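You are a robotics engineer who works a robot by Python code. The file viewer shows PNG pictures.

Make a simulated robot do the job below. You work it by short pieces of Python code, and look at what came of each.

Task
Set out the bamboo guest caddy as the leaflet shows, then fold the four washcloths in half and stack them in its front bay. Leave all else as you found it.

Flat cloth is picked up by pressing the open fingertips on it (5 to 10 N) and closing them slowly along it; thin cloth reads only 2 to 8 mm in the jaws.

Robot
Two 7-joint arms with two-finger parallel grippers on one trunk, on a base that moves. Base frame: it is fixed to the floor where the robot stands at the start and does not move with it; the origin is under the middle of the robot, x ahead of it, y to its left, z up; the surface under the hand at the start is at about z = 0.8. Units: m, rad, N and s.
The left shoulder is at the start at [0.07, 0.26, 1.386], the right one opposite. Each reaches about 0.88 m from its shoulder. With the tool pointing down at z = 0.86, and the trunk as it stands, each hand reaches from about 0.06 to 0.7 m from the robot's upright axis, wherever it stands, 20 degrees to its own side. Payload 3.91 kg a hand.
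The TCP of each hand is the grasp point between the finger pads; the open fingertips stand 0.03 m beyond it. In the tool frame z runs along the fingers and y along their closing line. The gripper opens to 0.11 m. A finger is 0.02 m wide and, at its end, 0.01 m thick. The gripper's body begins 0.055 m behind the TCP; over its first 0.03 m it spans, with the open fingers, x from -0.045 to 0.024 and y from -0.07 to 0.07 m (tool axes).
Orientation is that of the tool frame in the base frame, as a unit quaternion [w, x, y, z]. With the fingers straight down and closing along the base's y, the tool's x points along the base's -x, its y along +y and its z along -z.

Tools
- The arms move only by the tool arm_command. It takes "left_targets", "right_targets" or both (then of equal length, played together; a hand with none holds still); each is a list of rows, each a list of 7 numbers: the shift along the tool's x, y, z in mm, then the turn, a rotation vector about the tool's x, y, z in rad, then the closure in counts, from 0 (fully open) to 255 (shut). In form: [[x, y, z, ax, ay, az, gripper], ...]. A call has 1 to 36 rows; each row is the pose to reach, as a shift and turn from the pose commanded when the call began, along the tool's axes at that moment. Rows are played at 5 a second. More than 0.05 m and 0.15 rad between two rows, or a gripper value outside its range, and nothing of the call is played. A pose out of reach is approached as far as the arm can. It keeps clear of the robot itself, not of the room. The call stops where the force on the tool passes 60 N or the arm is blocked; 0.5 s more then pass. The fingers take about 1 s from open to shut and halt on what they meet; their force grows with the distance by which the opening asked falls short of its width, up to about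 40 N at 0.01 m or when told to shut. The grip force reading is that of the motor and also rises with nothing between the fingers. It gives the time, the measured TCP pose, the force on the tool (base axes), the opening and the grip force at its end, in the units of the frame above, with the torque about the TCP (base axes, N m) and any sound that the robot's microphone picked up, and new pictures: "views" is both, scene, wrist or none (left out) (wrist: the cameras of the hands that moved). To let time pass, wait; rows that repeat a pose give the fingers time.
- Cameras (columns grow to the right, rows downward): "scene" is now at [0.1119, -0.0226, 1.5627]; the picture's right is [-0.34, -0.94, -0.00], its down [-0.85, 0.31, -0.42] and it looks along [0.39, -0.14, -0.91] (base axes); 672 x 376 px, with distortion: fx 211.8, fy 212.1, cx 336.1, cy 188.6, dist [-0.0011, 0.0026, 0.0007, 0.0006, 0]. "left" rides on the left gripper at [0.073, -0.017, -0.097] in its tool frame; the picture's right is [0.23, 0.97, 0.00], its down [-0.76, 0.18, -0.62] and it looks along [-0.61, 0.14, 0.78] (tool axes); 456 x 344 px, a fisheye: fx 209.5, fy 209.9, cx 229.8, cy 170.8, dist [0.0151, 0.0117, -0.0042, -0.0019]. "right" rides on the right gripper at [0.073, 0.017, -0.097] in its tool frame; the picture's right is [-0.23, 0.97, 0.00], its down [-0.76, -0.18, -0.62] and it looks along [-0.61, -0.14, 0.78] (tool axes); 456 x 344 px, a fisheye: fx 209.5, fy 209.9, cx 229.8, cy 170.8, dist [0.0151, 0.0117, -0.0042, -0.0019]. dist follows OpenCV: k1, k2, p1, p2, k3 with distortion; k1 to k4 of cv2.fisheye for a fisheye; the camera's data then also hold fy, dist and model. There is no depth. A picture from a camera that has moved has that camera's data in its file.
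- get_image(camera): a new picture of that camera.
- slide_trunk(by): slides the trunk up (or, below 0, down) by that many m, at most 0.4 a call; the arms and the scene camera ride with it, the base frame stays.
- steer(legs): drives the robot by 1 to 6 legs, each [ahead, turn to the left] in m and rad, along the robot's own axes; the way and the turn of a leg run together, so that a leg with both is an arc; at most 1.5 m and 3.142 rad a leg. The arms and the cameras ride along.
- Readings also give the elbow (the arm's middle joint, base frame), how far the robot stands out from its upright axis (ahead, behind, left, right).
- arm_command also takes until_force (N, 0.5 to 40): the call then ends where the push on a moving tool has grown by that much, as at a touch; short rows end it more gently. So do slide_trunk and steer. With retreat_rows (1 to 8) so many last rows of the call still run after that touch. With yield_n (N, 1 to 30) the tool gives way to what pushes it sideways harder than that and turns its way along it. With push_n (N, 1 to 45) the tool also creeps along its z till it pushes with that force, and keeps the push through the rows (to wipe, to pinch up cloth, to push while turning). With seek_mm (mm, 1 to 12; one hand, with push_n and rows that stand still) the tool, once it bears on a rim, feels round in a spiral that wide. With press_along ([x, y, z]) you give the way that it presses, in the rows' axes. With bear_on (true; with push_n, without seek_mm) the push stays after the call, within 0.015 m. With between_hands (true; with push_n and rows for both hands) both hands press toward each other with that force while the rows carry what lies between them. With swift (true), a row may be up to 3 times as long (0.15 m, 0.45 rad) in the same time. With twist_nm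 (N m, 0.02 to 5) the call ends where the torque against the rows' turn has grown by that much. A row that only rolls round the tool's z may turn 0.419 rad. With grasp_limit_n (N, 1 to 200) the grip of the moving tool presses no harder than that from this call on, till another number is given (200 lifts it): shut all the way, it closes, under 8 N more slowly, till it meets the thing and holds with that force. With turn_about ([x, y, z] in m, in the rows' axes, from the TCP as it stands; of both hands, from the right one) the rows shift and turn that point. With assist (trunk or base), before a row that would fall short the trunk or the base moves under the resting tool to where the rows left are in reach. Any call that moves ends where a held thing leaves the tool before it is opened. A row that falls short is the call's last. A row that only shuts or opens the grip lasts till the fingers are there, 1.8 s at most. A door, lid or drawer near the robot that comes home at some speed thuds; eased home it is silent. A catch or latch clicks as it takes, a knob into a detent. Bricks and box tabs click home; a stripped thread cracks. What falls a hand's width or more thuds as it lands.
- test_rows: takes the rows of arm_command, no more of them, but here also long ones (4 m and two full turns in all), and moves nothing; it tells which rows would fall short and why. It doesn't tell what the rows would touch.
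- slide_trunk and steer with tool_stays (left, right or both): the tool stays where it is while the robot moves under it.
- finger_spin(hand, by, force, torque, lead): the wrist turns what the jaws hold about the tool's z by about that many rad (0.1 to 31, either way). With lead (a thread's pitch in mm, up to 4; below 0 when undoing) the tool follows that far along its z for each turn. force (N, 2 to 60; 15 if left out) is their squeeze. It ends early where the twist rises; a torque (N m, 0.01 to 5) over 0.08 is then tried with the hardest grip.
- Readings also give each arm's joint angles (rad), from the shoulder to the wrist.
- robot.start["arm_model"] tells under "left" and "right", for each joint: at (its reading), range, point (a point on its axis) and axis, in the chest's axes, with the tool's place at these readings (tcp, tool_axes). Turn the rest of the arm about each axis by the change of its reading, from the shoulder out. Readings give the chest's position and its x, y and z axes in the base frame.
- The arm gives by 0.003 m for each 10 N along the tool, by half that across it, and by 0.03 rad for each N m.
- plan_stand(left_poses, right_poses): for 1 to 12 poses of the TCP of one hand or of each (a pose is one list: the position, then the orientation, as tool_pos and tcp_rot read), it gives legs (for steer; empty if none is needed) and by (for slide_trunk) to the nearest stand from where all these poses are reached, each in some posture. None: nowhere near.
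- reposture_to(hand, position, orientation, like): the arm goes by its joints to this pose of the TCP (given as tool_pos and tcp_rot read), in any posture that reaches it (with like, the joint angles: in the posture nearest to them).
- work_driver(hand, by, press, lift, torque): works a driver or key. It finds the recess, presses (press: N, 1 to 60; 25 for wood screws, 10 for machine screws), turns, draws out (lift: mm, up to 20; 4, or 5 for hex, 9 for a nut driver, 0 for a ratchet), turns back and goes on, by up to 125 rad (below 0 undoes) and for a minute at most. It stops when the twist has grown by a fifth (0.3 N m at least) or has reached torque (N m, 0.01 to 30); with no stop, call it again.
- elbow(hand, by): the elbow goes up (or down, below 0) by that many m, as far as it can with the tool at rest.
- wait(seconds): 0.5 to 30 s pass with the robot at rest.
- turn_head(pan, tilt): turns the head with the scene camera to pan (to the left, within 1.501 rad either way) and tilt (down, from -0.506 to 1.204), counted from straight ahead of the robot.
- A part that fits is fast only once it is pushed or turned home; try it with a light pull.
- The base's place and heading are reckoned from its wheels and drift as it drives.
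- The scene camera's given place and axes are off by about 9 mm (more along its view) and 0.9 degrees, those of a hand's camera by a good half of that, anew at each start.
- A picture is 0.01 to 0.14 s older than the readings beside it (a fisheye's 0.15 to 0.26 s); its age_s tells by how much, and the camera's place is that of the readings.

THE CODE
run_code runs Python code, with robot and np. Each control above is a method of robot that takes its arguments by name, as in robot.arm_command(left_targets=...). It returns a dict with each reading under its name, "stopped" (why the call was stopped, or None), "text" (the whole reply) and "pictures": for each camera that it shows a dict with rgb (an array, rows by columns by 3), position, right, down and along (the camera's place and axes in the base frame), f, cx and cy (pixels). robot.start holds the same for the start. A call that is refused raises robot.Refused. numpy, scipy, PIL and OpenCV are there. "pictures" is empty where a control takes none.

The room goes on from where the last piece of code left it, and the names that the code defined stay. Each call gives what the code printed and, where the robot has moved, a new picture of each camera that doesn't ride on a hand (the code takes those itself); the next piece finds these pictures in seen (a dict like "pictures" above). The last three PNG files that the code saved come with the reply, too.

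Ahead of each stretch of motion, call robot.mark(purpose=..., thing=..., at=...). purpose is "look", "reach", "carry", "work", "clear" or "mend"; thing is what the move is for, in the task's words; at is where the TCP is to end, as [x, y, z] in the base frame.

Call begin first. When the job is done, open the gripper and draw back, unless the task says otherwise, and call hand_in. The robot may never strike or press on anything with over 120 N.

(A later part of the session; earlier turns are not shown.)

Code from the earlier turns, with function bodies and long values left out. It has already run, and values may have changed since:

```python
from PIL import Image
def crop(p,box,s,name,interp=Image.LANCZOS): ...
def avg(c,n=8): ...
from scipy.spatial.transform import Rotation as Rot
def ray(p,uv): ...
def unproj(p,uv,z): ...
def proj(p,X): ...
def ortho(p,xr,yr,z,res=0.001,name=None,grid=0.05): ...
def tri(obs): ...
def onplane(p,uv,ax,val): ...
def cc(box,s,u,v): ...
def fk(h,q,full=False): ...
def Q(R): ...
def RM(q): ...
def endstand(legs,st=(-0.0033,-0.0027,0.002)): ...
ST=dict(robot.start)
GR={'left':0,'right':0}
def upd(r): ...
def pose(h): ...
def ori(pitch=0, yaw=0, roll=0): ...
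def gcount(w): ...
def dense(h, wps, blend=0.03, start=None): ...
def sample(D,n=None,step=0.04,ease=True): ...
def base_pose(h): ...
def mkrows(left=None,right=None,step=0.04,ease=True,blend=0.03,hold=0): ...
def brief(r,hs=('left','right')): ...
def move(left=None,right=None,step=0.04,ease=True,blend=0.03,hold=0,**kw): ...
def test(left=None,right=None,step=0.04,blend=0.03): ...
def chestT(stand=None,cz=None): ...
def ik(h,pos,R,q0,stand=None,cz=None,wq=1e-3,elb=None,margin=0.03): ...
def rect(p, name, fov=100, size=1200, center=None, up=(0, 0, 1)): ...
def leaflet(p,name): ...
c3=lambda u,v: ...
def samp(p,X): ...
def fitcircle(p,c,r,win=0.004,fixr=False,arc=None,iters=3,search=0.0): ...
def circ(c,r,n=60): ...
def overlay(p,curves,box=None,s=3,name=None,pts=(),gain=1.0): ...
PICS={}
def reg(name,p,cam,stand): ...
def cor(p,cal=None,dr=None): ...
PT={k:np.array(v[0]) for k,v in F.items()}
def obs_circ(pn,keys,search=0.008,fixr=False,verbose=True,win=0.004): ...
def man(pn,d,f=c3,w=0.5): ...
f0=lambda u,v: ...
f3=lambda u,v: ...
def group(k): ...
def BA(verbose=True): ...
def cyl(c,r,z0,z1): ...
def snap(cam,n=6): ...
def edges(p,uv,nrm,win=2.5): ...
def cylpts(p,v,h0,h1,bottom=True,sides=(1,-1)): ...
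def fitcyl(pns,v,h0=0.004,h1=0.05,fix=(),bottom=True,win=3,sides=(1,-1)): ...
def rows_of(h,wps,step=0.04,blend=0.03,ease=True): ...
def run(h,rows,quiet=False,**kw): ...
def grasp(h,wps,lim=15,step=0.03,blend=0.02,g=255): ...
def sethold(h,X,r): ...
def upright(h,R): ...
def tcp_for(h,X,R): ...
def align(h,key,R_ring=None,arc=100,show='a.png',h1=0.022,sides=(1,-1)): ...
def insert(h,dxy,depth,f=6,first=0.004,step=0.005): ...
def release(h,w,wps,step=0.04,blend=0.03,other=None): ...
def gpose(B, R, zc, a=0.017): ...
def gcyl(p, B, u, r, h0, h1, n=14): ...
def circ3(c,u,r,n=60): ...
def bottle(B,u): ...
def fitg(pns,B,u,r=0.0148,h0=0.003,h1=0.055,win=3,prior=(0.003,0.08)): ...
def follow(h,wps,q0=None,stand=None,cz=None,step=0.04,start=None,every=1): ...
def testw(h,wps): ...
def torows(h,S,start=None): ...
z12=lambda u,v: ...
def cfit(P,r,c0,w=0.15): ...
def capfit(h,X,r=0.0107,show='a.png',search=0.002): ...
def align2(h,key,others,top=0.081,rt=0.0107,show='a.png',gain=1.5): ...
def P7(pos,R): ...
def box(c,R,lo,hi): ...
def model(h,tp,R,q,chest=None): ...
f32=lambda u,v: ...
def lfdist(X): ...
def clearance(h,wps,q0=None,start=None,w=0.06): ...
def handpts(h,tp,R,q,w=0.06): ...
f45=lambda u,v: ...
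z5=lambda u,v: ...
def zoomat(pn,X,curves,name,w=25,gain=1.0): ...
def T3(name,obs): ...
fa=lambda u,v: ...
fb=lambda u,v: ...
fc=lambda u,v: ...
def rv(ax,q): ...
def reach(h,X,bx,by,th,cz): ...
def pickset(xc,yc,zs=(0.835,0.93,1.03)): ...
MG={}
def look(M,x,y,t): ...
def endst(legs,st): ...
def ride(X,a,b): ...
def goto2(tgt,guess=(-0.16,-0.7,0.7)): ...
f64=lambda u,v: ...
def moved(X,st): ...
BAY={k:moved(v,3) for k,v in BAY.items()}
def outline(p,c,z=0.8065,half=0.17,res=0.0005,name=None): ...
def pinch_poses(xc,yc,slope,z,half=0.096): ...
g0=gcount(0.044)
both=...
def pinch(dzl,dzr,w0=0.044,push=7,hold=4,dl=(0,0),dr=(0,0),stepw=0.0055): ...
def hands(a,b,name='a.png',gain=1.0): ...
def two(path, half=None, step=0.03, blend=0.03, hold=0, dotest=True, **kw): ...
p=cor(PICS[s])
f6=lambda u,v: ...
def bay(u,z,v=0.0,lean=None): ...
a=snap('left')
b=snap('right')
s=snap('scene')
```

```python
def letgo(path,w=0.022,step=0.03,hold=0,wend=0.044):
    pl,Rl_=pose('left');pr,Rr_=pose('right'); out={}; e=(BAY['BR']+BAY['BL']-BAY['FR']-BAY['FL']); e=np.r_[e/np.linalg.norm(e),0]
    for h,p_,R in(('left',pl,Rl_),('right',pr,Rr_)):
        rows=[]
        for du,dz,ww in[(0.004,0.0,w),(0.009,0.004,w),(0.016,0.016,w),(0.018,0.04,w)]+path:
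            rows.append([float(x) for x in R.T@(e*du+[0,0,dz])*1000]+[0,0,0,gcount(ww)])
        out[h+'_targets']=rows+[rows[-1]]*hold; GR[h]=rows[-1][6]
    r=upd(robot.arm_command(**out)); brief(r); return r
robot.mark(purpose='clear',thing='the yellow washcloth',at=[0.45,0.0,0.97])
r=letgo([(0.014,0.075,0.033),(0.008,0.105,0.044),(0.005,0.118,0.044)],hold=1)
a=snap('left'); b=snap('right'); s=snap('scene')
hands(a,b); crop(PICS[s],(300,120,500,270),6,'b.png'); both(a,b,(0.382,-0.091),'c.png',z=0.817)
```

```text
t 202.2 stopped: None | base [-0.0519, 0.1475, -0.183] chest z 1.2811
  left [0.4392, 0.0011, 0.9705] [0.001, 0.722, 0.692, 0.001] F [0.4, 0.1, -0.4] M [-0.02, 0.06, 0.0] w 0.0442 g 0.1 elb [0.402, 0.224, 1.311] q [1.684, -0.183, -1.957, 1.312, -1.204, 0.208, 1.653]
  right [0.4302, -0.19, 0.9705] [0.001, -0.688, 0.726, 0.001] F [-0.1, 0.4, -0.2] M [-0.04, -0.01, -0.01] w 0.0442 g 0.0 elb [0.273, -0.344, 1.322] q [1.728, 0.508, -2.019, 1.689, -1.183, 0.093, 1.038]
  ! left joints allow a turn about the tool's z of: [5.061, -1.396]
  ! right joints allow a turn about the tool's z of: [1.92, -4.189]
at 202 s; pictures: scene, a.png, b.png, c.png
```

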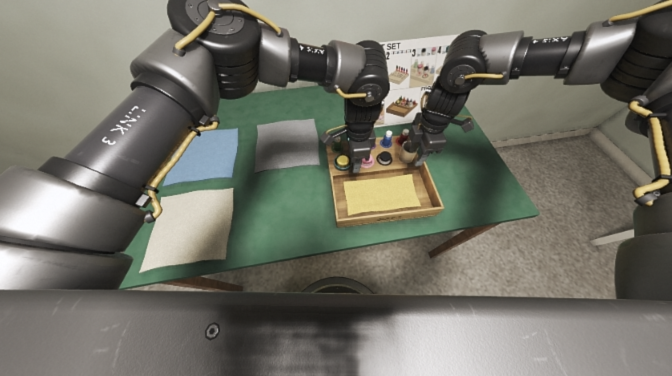

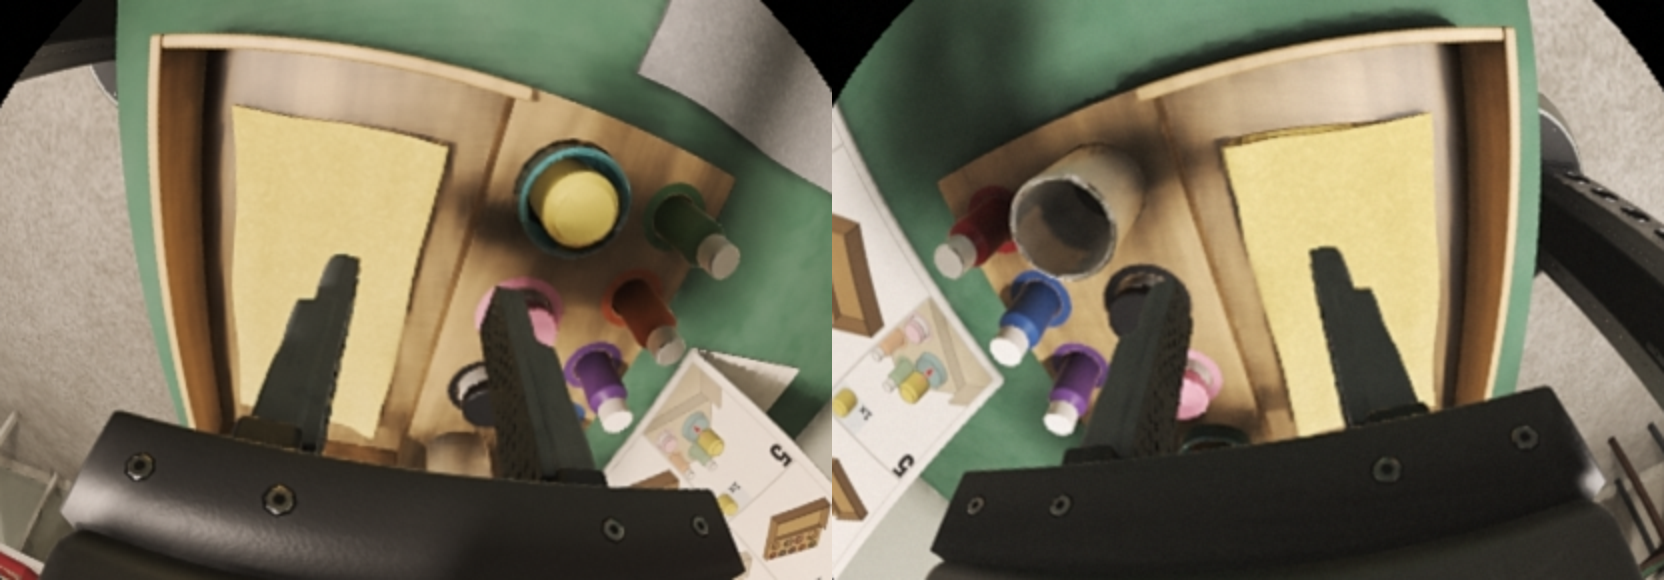

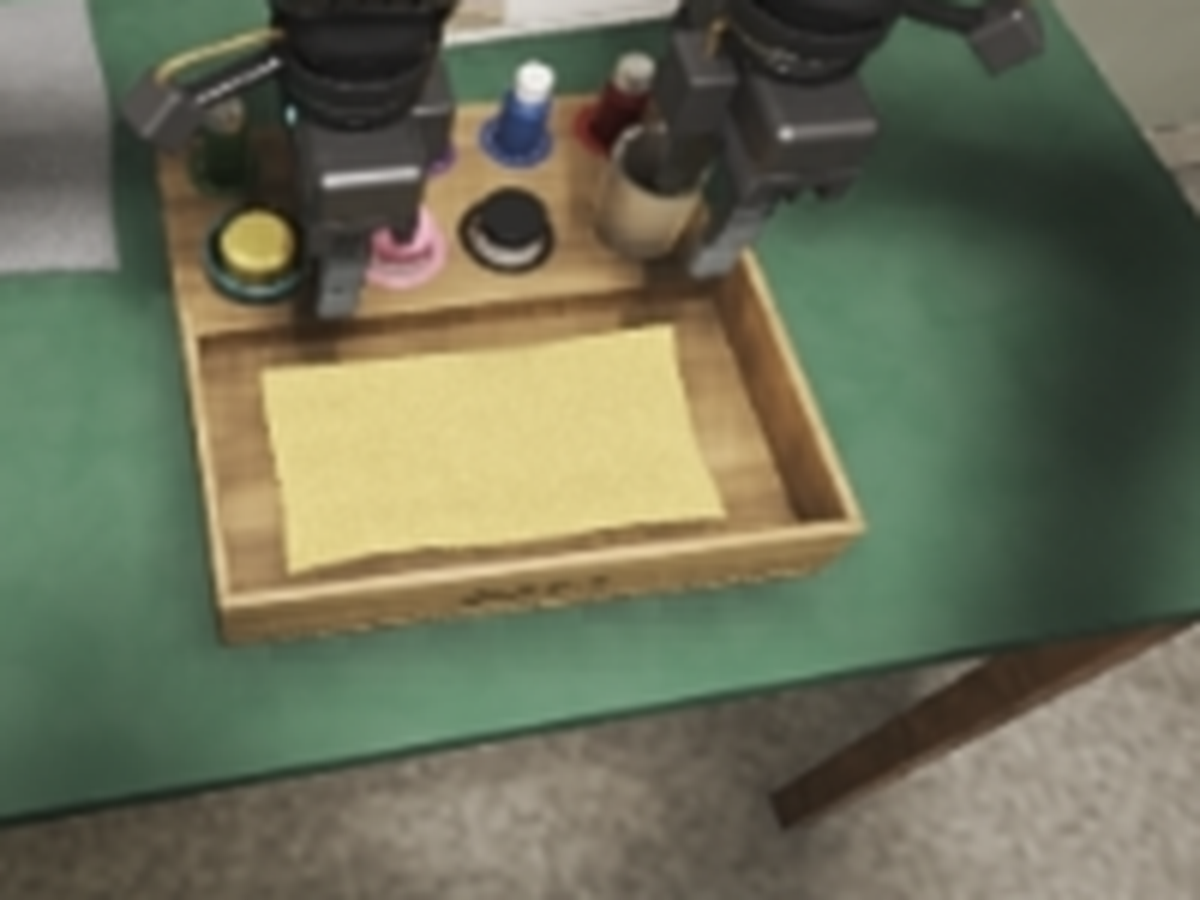

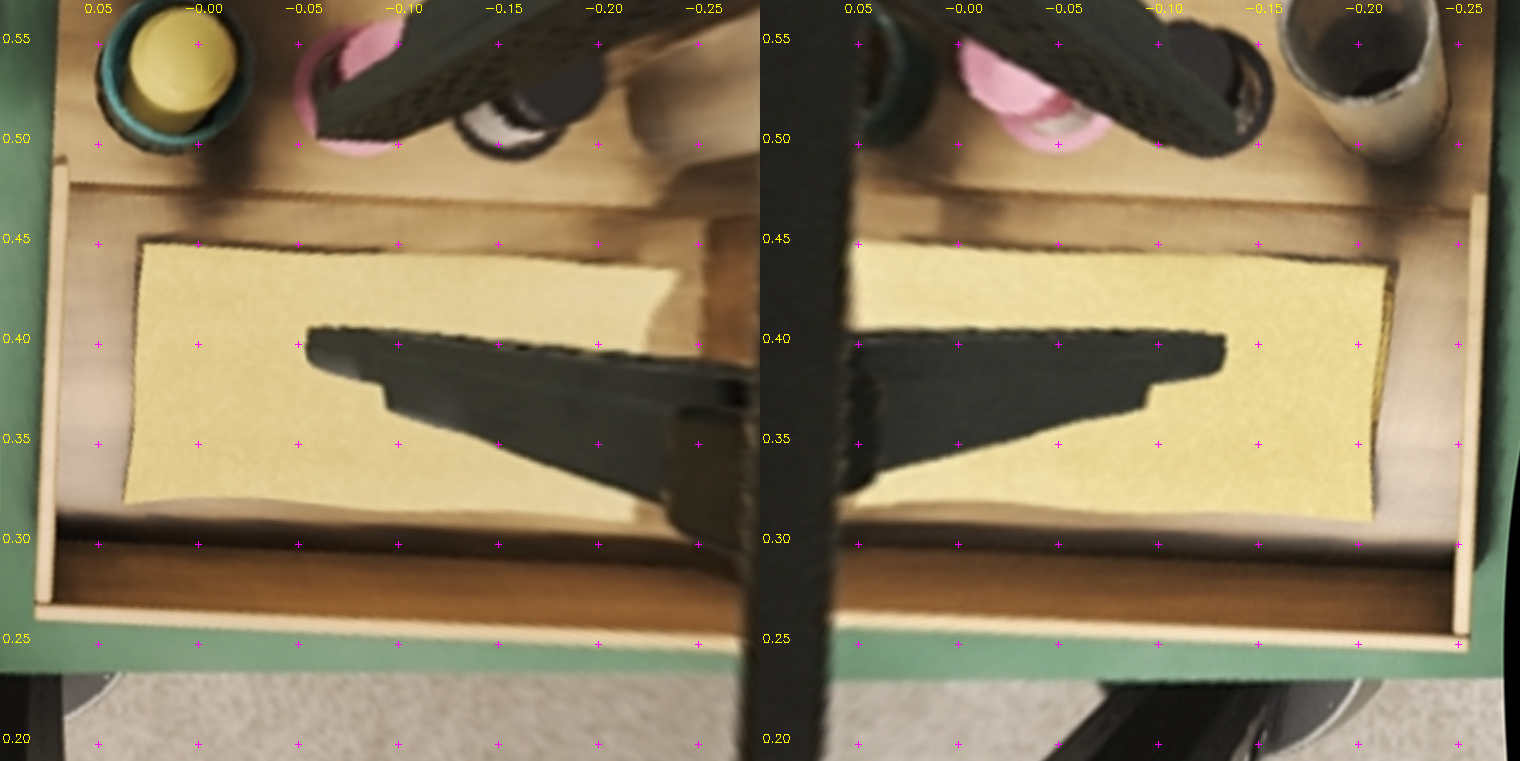

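```python
def bestarc(name,cz=1.28,cap=0.03,A=np.arange(-0.35,0.36,0.01),T=np.arange(-1.3,1.31,0.025)+1e-6,n=3):
    x,y,t=ST['robot x, y, heading']; AA,TT=np.meshgrid(A,T); ch=2*AA/TT*np.sin(TT/2); X=x+ch*np.cos(t+TT/2);Y=y+ch*np.sin(t+TT/2)
    m=look(MG[name,cz],X,Y,t+TT); sc=np.minimum(m,cap)*40-np.abs(AA)-np.abs(TT)*0.25
    out=[]
    for f in np.argsort(-sc.ravel())[:n]:
        b=np.unravel_index(f,sc.shape); out.append([float(AA[b]),float(TT[b])]); print(name,'leg',round(AA[b],3),round(TT[b],3),'->',round(X[b],3),round(Y[b],3),round(t+TT[b],3),'margin',round(m[b],3))
    return out[0]
leg=bestarc('grey')
cur=np.array(ST['robot x, y, heading']); st=endst([leg],cur); print(ride(pose('left')[0],cur,st),ride(pose('right')[0],cur,st))
robot.mark(purpose='reach',thing='the grey washcloth',at=[0.686,0.318,0.835])
r=upd(robot.steer(legs=[leg])); brief(r)
(PL,RL),(PR,RR)=pinch_poses(0.684,0.222,1.4,0.846)
wl=[(PL+[-0.02,-0.03,0.085],RL,g0),(PL+[0,0,0.035],RL,g0),(PL,RL,g0)]; wr=[(PR+[-0.02,-0.03,0.11],RR,g0),(PR+[0,0,0.05],RR,g0),(PR,RR,g0)]
clearance('right',wr); t=test(wl,wr)
s=snap('scene'); overlay(cor(PICS[s]),[],(100,20,560,310),3,'a.png',pts=[PT[k] for k in PT if group(k)=='table' or k.startswith('lf')]);
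```

```text
grey leg 0.13 0.225 -> 0.078 0.138 0.042 margin 0.032
grey leg 0.12 0.275 -> 0.068 0.142 0.092 margin 0.032
grey leg 0.13 0.25 -> 0.078 0.14 0.067 margin 0.032
[0.5888879  0.10522015 0.9705    ] [ 0.62275056 -0.08307093  0.9705    ]
t 204.0 stopped: None | base [0.0695, 0.1367, 0.045] chest z 1.2811
  left [0.5877, 0.1102, 0.9692] [0.001, 0.639, 0.769, 0.001] F [0.3, 0.2, -0.8] M [-0.02, 0.04, -0.01] w 0.0442 g 0.2 elb [0.5, 0.318, 1.311] q [1.684, -0.183, -1.957, 1.311, -1.204, 0.208, 1.651]
  right [0.6223, -0.0783, 0.9694] [0.001, 0.767, -0.642, -0.001] F [-0.3, 0.1, -0.5] M [-0.01, -0.05, -0.01] w 0.0442 g 0.1 elb [0.503, -0.265, 1.321] q [1.726, 0.506, -2.019, 1.688, -1.185, 0.094, 1.038]
leaflet {'finger': 0.098, 'body': 0.126, 'cam': 0.154, 'j6': 0.203, 'j5': 0.238, 'fore': 0.253} wall {'finger': 0.316, 'body': 0.305, 'cam': 0.372, 'j6': 0.315, 'j5': 0.331, 'fore': 0.352} q [ 1.42 -0.17 -2.15  0.74 -1.07  0.29  1.1 ]
10 rows: every row is in reach
at 204 s; pictures: scene, a.png
```

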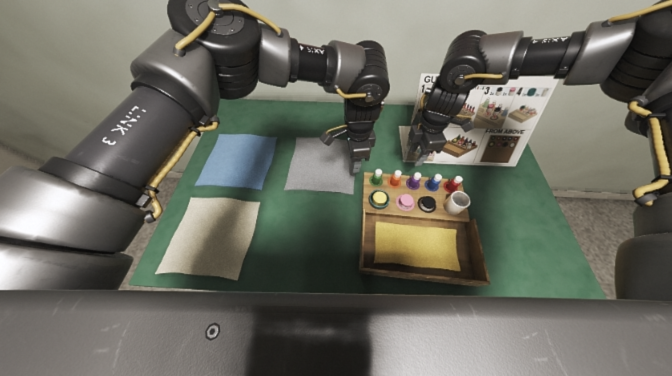

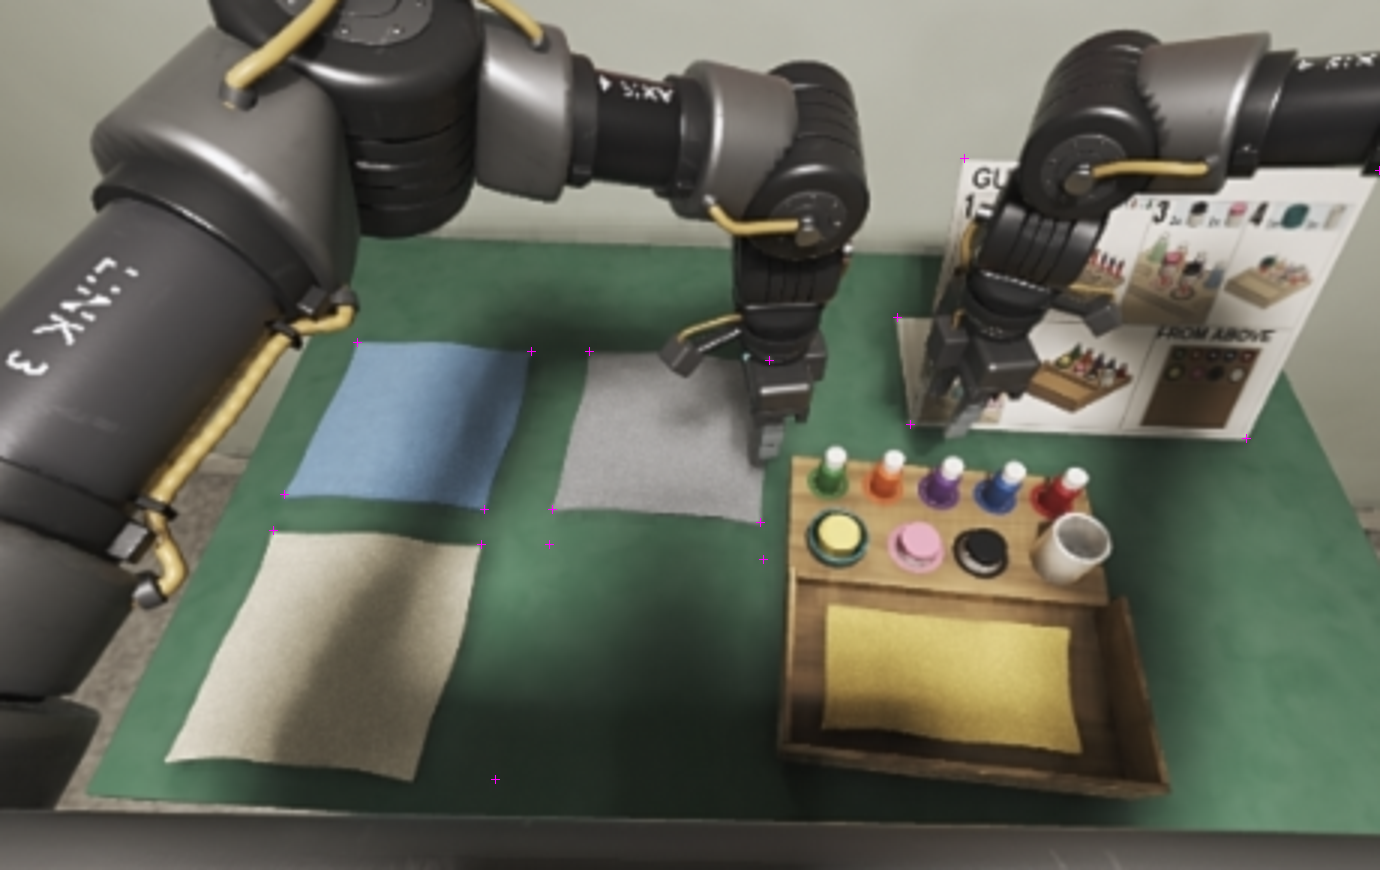

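```python
print(wl, wr)
print(pose('left'),pose('right'))
```

```text
[(array([0.66634549, 0.28797134, 0.931     ]), array([[ 0.02443218,  0.99970149,  0.        ],
       [ 0.99970149, -0.02443218,  0.        ],
       [ 0.        ,  0.        , -1.        ]]), 153.00000000000003), (array([0.68634549, 0.31797134, 0.881     ]), array([[ 0.02443218,  0.99970149,  0.        ],
       [ 0.99970149, -0.02443218,  0.        ],
       [ 0.        ,  0.        , -1.        ]]), 153.00000000000003), (array([0.68634549, 0.31797134, 0.846     ]), array([[ 0.02443218,  0.99970149,  0.        ],
       [ 0.99970149, -0.02443218,  0.        ],
       [ 0.        ,  0.        , -1.        ]]), 153.00000000000003)] [(array([0.66165451, 0.09602866, 0.956     ]), array([[-0.02443218, -0.99970149,  0.        ],
       [-0.99970149,  0.02443218,  0.        ],
       [ 0.        ,  0.        , -1.        ]]), 153.00000000000003), (array([0.68165451, 0.12602866, 0.896     ]), array([[-0.02443218, -0.99970149,  0.        ],
       [-0.99970149,  0.02443218,  0.        ],
       [ 0.        ,  0.        , -1.        ]]), 153.00000000000003), (array([0.68165451, 0.12602866, 0.846     ]), array([[-0.02443218, -0.99970149,  0.        ],
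       [-0.99970149,  0.02443218,  0.        ],
       [ 0.        ,  0.        , -1.        ]]), 153.00000000000003)]
(array([0.5877, 0.1102, 0.9692]), array([[-1.83097859e-01,  9.83090657e-01,  2.81689014e-03],
       [ 9.83094658e-01,  1.83097859e-01,  2.60082186e-04],
       [-2.60082186e-04,  2.81689014e-03, -9.99995999e-01]])) (array([ 0.6223, -0.0783,  0.9694]), array([[ 1.76044900e-01, -9.84378108e-01, -2.81671839e-03],
       [-9.84382106e-01, -1.76044900e-01, -2.49886302e-04],
       [-2.49886302e-04,  2.81671839e-03, -9.99996002e-01]]))
at 204 s; pictures: none, as the robot has not moved
```

```python
robot.mark(purpose='reach',thing='grey washcloth',at=[float(v) for v in PL])
r=move(wl,wr,hold=2)
a=snap('left');b=snap('right');both(a,b,(0.684,0.222),'a.png')
Image.fromarray(np.hstack([PICS[a]['rgb'],PICS[b]['rgb']]).astype(np.uint8)).save('b.png')
```

```text
t 206.4 stopped: None | base [0.0694, 0.1367, 0.045] chest z 1.2812
  left [0.6848, 0.3172, 0.8468] [-0.001, 0.716, 0.698, 0.0] F [0.4, 0.1, -0.3] M [-0.02, 0.06, 0.0] w 0.0442 g 0.0 elb [0.505, 0.424, 1.229] q [1.482, 0.091, -2.201, 0.974, -0.979, 0.262, 0.923]
  right [0.6806, 0.1258, 0.8473] [0.001, -0.698, 0.716, -0.001] F [0.0, 0.2, 0.0] M [-0.03, 0.02, 0.0] w 0.0442 g 0.1 elb [0.51, -0.015, 1.208] q [1.414, -0.171, -2.128, 0.731, -1.086, 0.271, 1.086]
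  ! left joints allow a turn about the tool's z of: [4.189, -2.618]
  ! right joints allow a turn about the tool's z of: [2.443, -4.363]
at 206 s; pictures: scene, a.png, b.png
```

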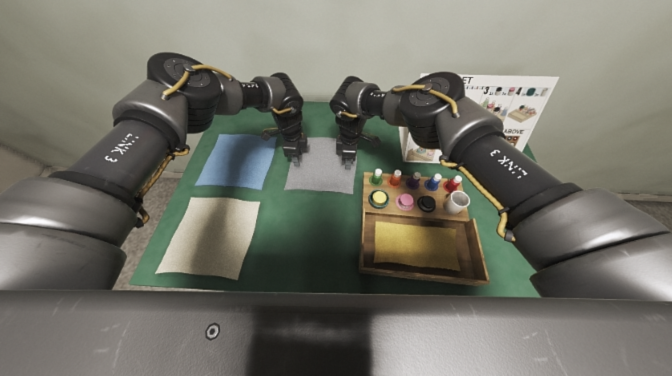

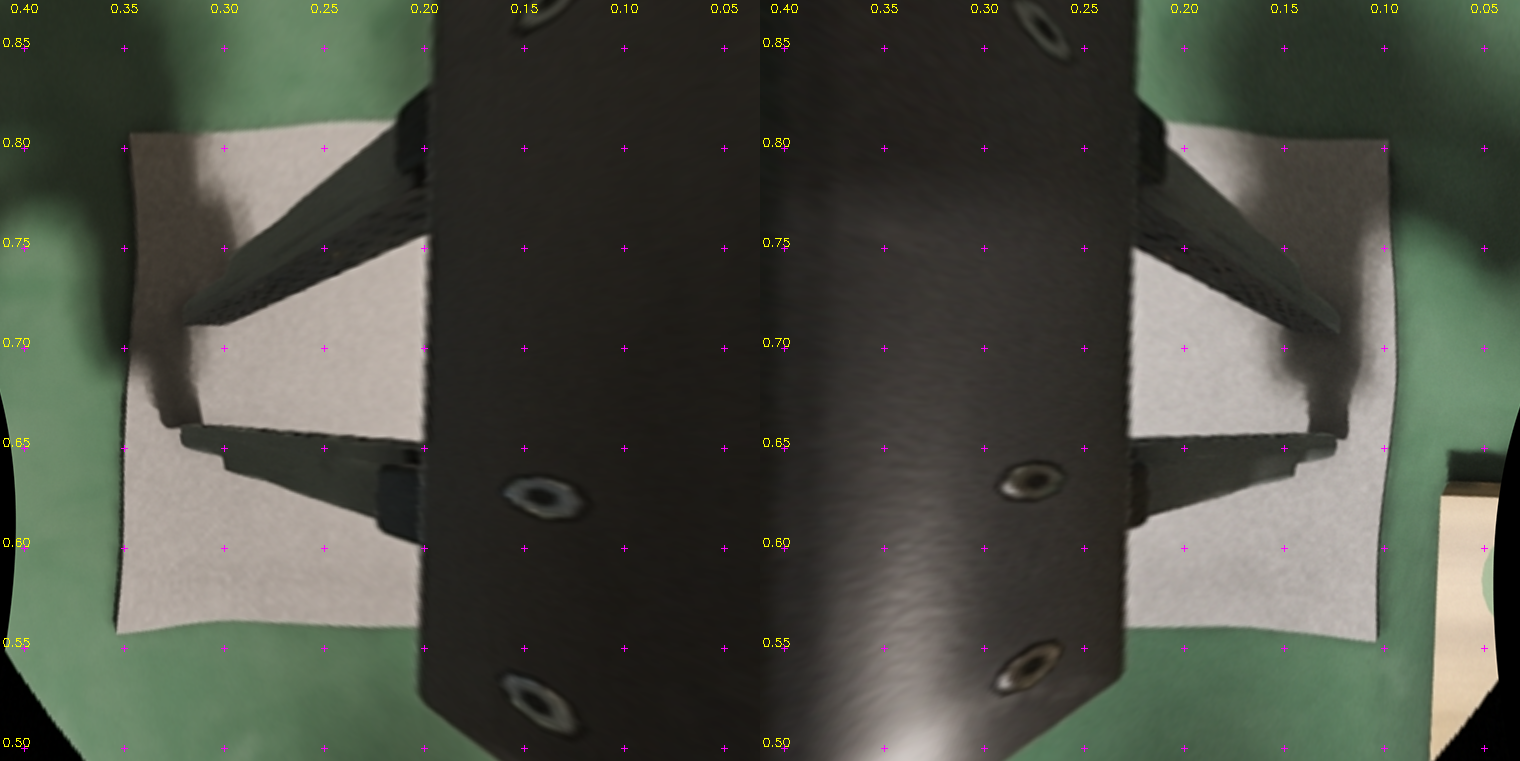

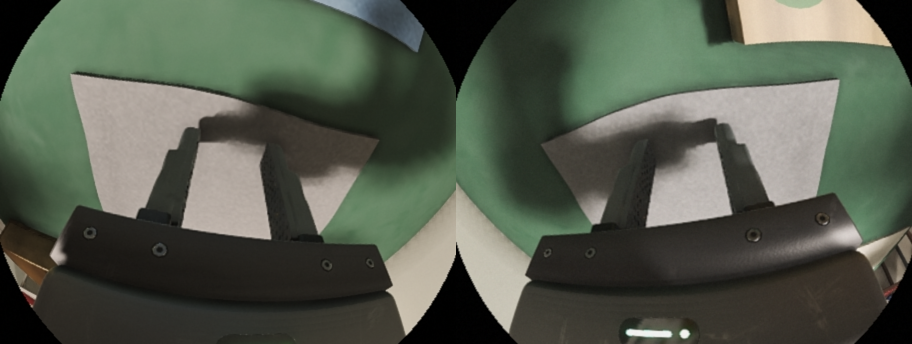

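```python
robot.mark(purpose='work',thing='grey washcloth',at=[0.685,0.319,0.833])
r=pinch(0.008,0.008,hold=5,dl=(-0.001,0.002),dr=(-0.001,0.001))
a=snap('left');b=snap('right')
Image.fromarray(np.hstack([PICS[a]['rgb'],PICS[b]['rgb']]).astype(np.uint8)).resize((1824,688),Image.LANCZOS).save('b.png')
```

```text
t 211.4 stopped: None | base [0.0694, 0.1367, 0.045] chest z 1.2812
  left [0.6834, 0.3191, 0.8334] [0.003, 0.717, 0.697, 0.001] F [-0.2, -1.4, 6.8] M [-0.05, 0.11, 0.0] w 0.0042 g 36.1 elb [0.503, 0.423, 1.218] q [1.452, 0.087, -2.203, 0.946, -0.96, 0.253, 0.906]
  right [0.6787, 0.1268, 0.8334] [0.002, -0.698, 0.716, 0.002] F [0.1, 1.8, 6.4] M [0.02, 0.01, -0.01] w 0.0042 g 39.8 elb [0.505, -0.008, 1.195] q [1.379, -0.19, -2.143, 0.672, -1.068, 0.284, 1.061]
  ! left joints allow a turn about the tool's z of: [4.189, -2.618]
  ! right joints allow a turn about the tool's z of: [2.443, -4.363]
at 211 s; pictures: scene, b.png
```

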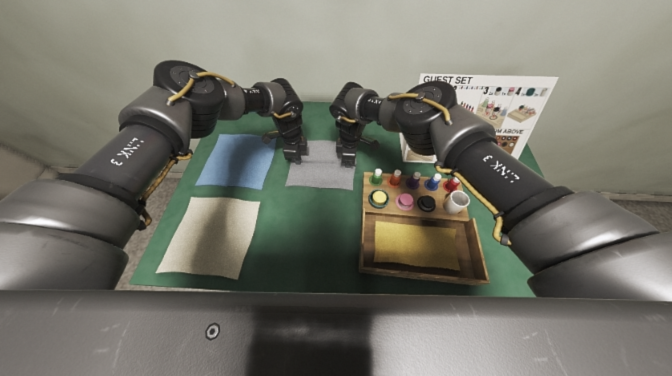

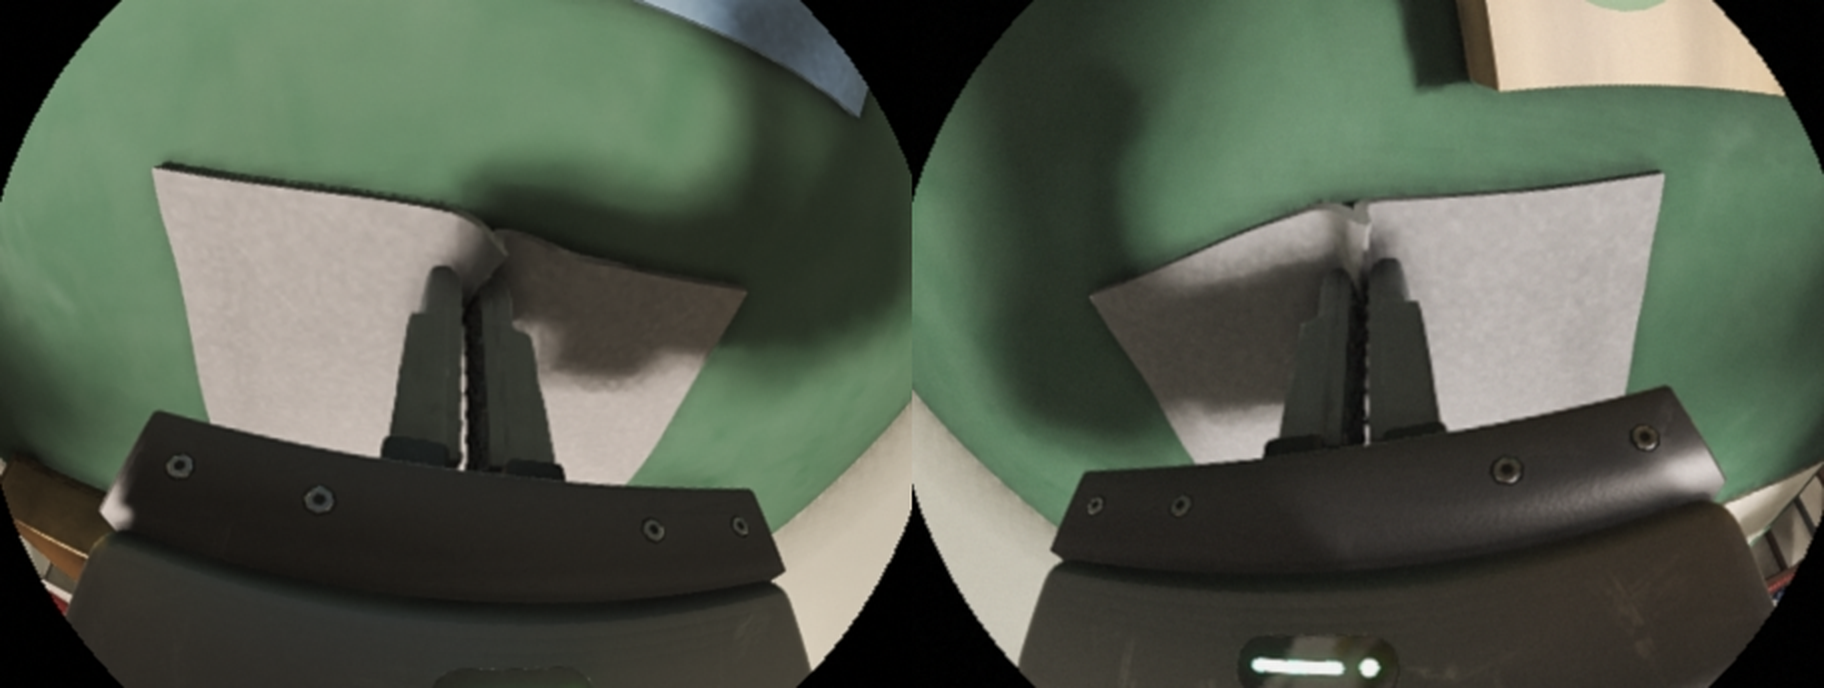

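```python
robot.mark(purpose='work',thing='grey washcloth',at=[0.66,0.317,1.0])
r=two([(0.681,0.223,0.93,1.4),(0.66,0.222,1.0,1.4)],half=0.095,step=0.025,hold=1)
a=snap('left');b=snap('right')
Image.fromarray(np.hstack([PICS[a]['rgb'],PICS[b]['rgb']]).astype(np.uint8)).resize((1824,688),Image.LANCZOS).save('b.png')
x,y,t=ST['robot x, y, heading']
print(look(MG['bay',1.28],np.array([x]),np.array([y]),np.array([t])))
bestarc('bay',n=6)
```

```text
t 213.7 stopped: None | base [0.0694, 0.1367, 0.045] chest z 1.2808
  left [0.6634, 0.3166, 0.9959] [-0.003, 0.714, 0.7, -0.002] F [0.6, 0.1, -0.5] M [-0.03, 0.1, -0.04] w 0.0042 g 35.4 elb [0.498, 0.471, 1.338] q [1.761, 0.22, -2.058, 1.344, -1.178, 0.284, 1.068]
  right [0.658, 0.1275, 0.9966] [-0.001, -0.698, 0.716, -0.001] F [0.0, 0.3, -0.3] M [-0.01, 0.0, 0.0] w 0.0042 g 40.3 elb [0.526, -0.062, 1.324] q [1.716, -0.037, -1.97, 1.183, -1.248, 0.284, 1.307]
  ! left joints allow a turn about the tool's z of: [4.363, -1.92]
  ! right joints allow a turn about the tool's z of: [1.745, -4.712]
[0.]
bay leg -0.07 -0.475 -> 0.001 0.15 -0.43 margin 0.032
bay leg -0.11 -0.325 -> -0.039 0.15 -0.28 margin 0.032
bay leg -0.06 -0.525 -> 0.011 0.149 -0.48 margin 0.035
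bay leg -0.05 -0.575 -> 0.022 0.149 -0.53 margin 0.034
bay leg -0.1 -0.375 -> -0.029 0.151 -0.33 margin 0.034
bay leg -0.07 -0.5 -> 0.002 0.151 -0.455 margin 0.032
at 214 s; pictures: scene, b.png
```

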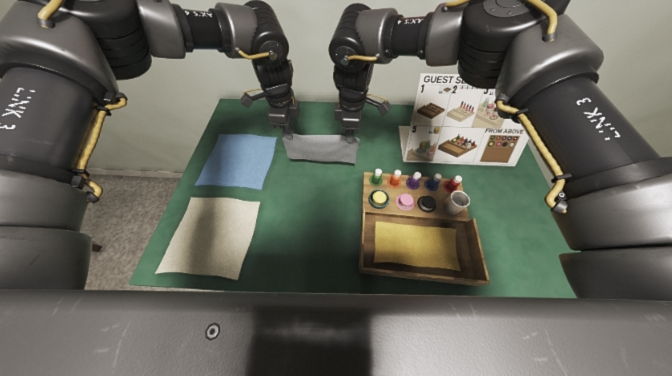

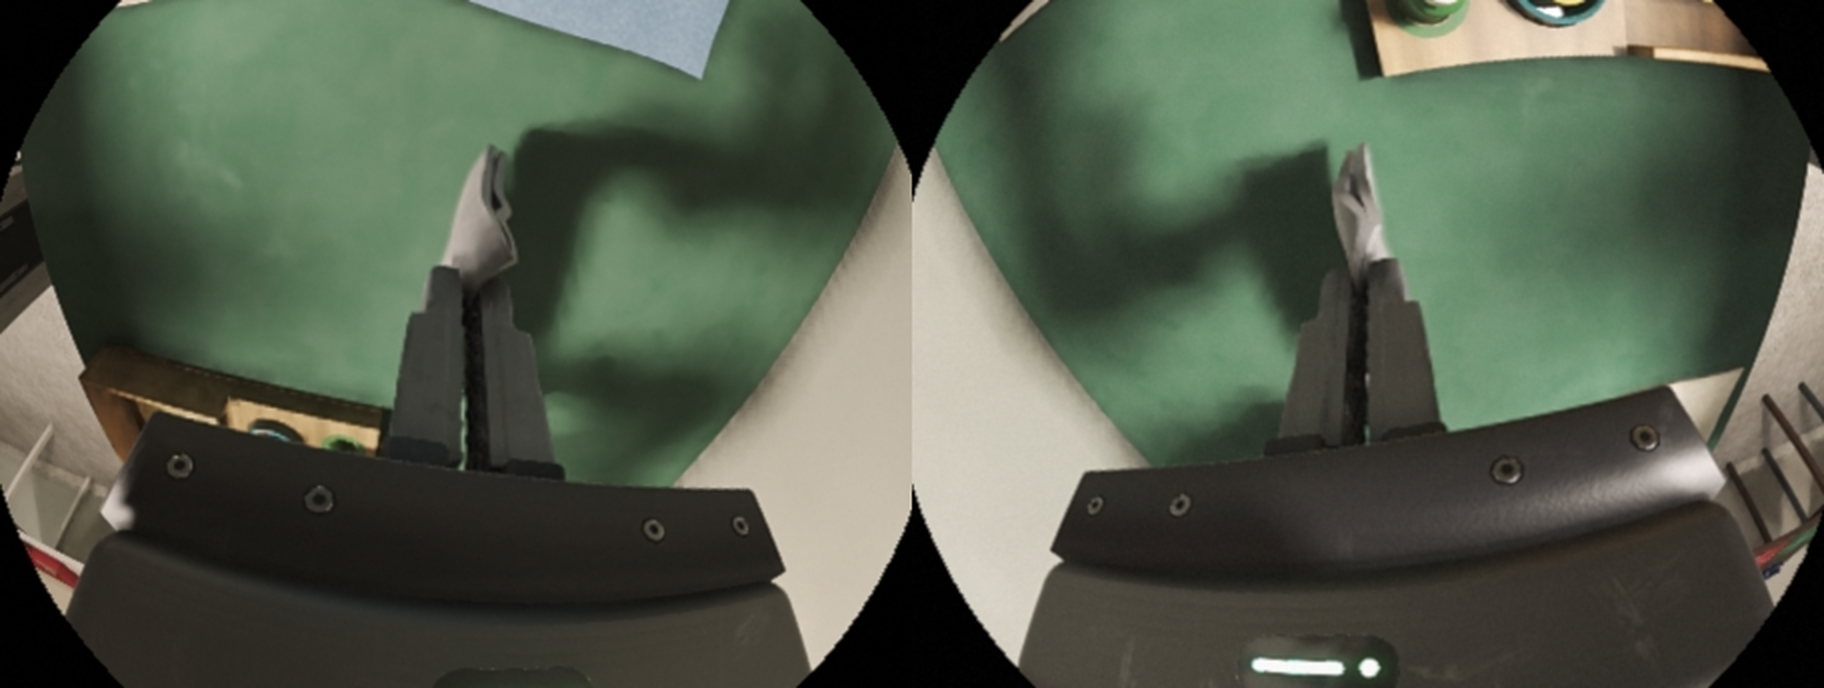

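```python
def preplace(leg,u=0.022):
    # where the hands must be now so that the drive brings them over the bay's front
    st=np.array(ST['robot x, y, heading']); en=endst([leg],st); b_=bay(u,1.0)
    c,s=np.cos(en[2]),np.sin(en[2]); d=np.array(b_[:2])-en[:2]; loc=np.array([c*d[0]+s*d[1],-s*d[0]+c*d[1]])
    c,s=np.cos(st[2]),np.sin(st[2]); p=st[:2]+np.array([c*loc[0]-s*loc[1],s*loc[0]+c*loc[1]])
    return p[0],p[1],b_[3]-np.degrees(st[2]-en[2])
leg=[-0.13,-0.225]
px,py,ps=preplace(leg,0.04); print(px,py,ps,endst([leg],ST['robot x, y, heading']))
robot.mark(purpose='carry',thing='grey washcloth',at=[0.34,0.007,1.04])
r=two([(0.54,0.16,1.04,-2),(px,py,1.04,ps)],half=0.095,step=0.03,blend=0.05)
if r is not None and r['stopped'] is None:
    r=upd(robot.steer(legs=[leg])); brief(r)
    a=snap('left');b=snap('right');s=snap('scene')
    both(a,b,(0.38,-0.09),'a.png',z=0.817,half=0.2)
    Image.fromarray(np.hstack([PICS[a]['rgb'],PICS[b]['rgb']]).astype(np.uint8)).resize((1824,688),Image.LANCZOS).save('b.png')
```

```text
0.5061198631898156 -0.004114277670827976 -10.290421882943983 [-0.06003053  0.14544985 -0.18      ]
t 217.2 stopped: None | base [0.0694, 0.1367, 0.045] chest z 1.281
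  left [0.4895, 0.0891, 1.0386] [0.001, 0.641, 0.768, 0.001] F [0.3, 0.2, -0.5] M [-0.04, 0.05, -0.09] w 0.0042 g 35.5 elb [0.489, 0.317, 1.373] q [1.843, -0.18, -1.822, 1.719, -1.234, 0.218, 2.039]
  right [0.5234, -0.0975, 1.0393] [0.001, 0.768, -0.641, 0.003] F [0.1, 0.6, -0.3] M [-0.05, 0.02, -0.09] w 0.0039 g 39.6 elb [0.465, -0.311, 1.385] q [1.944, 0.639, -2.04, 2.175, -1.213, 0.11, 1.351]
  ! left joints allow a turn about the tool's z of: [4.014, -0.873]
  ! right joints allow a turn about the tool's z of: [1.571, -4.363]
t 218.9 stopped: None | base [-0.0612, 0.1437, -0.175] chest z 1.2811
  left [0.3376, 0.0043, 1.0403] [0.002, 0.722, 0.692, 0.002] F [0.3, -0.1, -0.3] M [0.0, 0.07, 0.09] w 0.0042 g 34.9 elb [0.391, 0.226, 1.373] q [1.845, -0.18, -1.82, 1.721, -1.236, 0.22, 2.039]
  right [0.3298, -0.1857, 1.0406] [-0.001, -0.693, 0.721, -0.004] F [-0.5, 0.4, -0.5] M [-0.03, -0.04, 0.09] w 0.0042 g 40.1 elb [0.227, -0.381, 1.385] q [1.944, 0.641, -2.039, 2.175, -1.215, 0.11, 1.344]
at 220 s; pictures: scene, a.png, b.png
```

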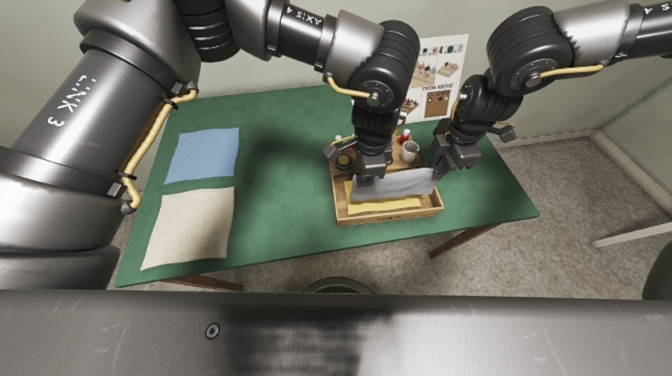

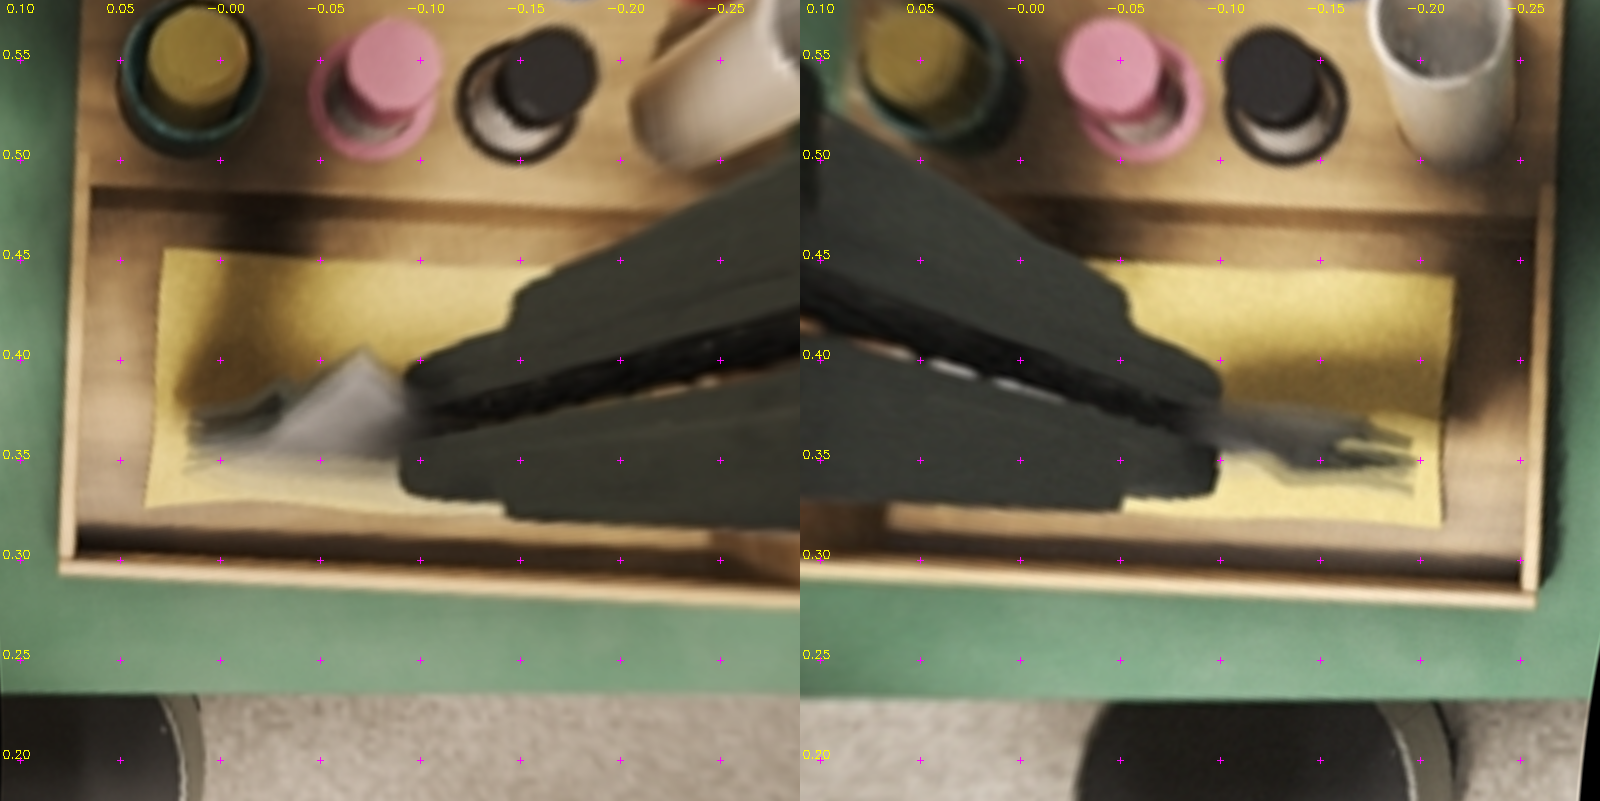

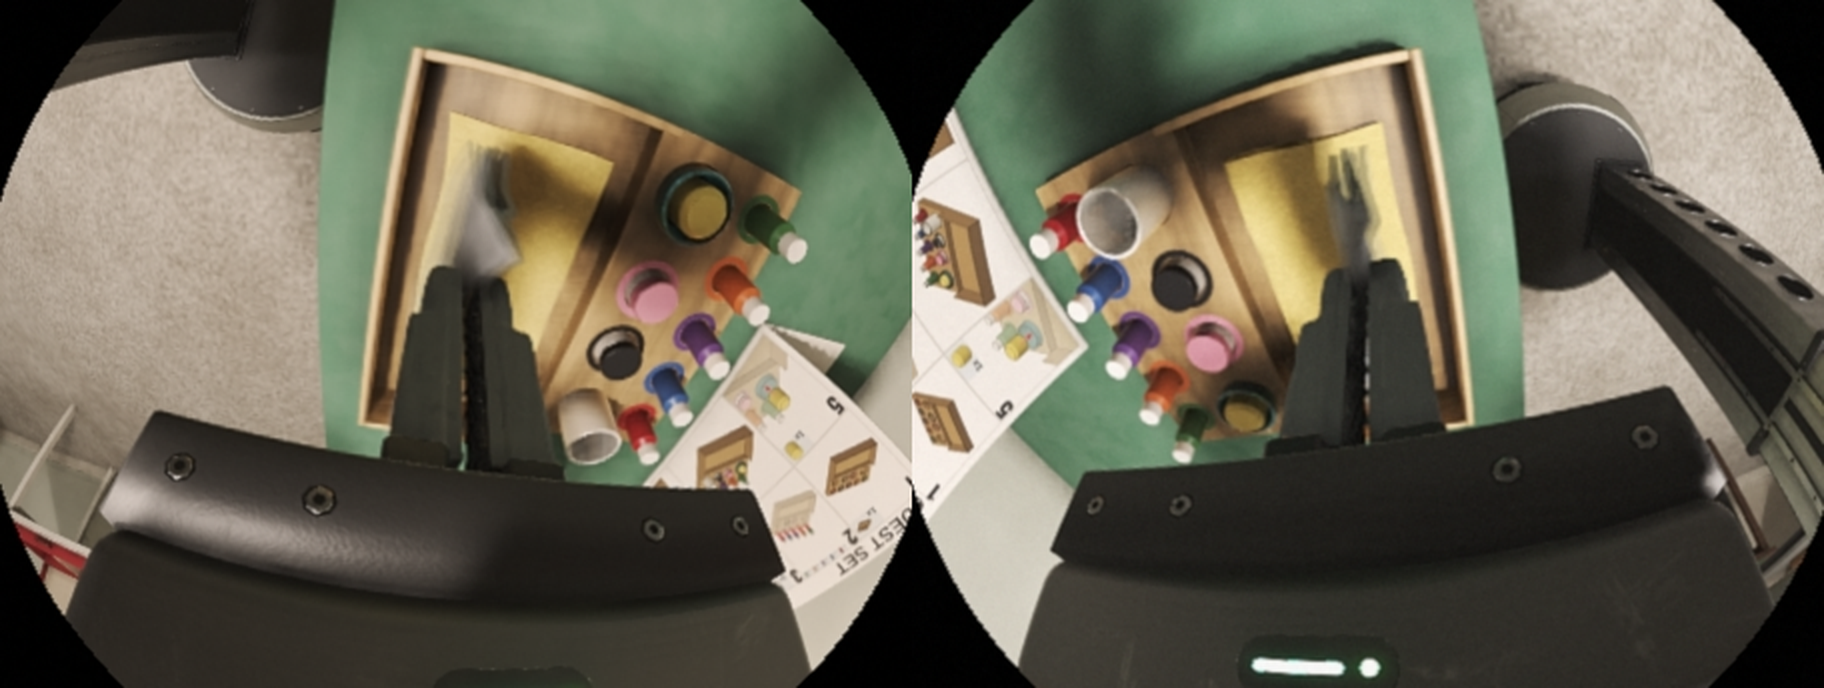

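```python
robot.mark(purpose='carry',thing='grey washcloth',at=[0.434,0.001,0.861])
r=two([bay(0.027,1.0,0.001),bay(0.025,0.966,0.001),bay(0.042,0.946,0.001),bay(0.094,0.898,0.001),bay(0.124,0.871,0.001),bay(0.136,0.861,0.001)],half=0.095,step=0.016,blend=0.015,hold=1)
a=snap('left');b=snap('right')
both(a,b,(0.38,-0.09),'a.png',z=0.824,half=0.2)
Image.fromarray(np.hstack([PICS[a]['rgb'],PICS[b]['rgb']]).astype(np.uint8)).resize((1824,688),Image.LANCZOS).save('b.png')
```

```text
t 223.4 stopped: None | base [-0.0613, 0.1437, -0.175] chest z 1.282
  left [0.4353, 0.0014, 0.86] [-0.001, 0.724, 0.69, -0.001] F [-0.1, -0.1, 0.7] M [-0.02, 0.09, 0.09] w 0.0042 g 35.4 elb [0.389, 0.2041, 1.24] q [1.501, -0.251, -2.145, 1.148, -1.03, 0.155, 1.592]
  right [0.4273, -0.1878, 0.8601] [0.001, -0.692, 0.722, 0.0] F [-0.1, 0.5, 1.5] M [-0.07, 0.03, 0.1] w 0.0042 g 40.1 elb [0.287, -0.327, 1.253] q [1.536, 0.449, -2.124, 1.543, -0.998, -0.017, 0.963]
  ! left joints allow a turn about the tool's z of: [4.887, -1.745]
  ! right joints allow a turn about the tool's z of: [2.269, -4.014]
at 223 s; pictures: scene, a.png, b.png
```

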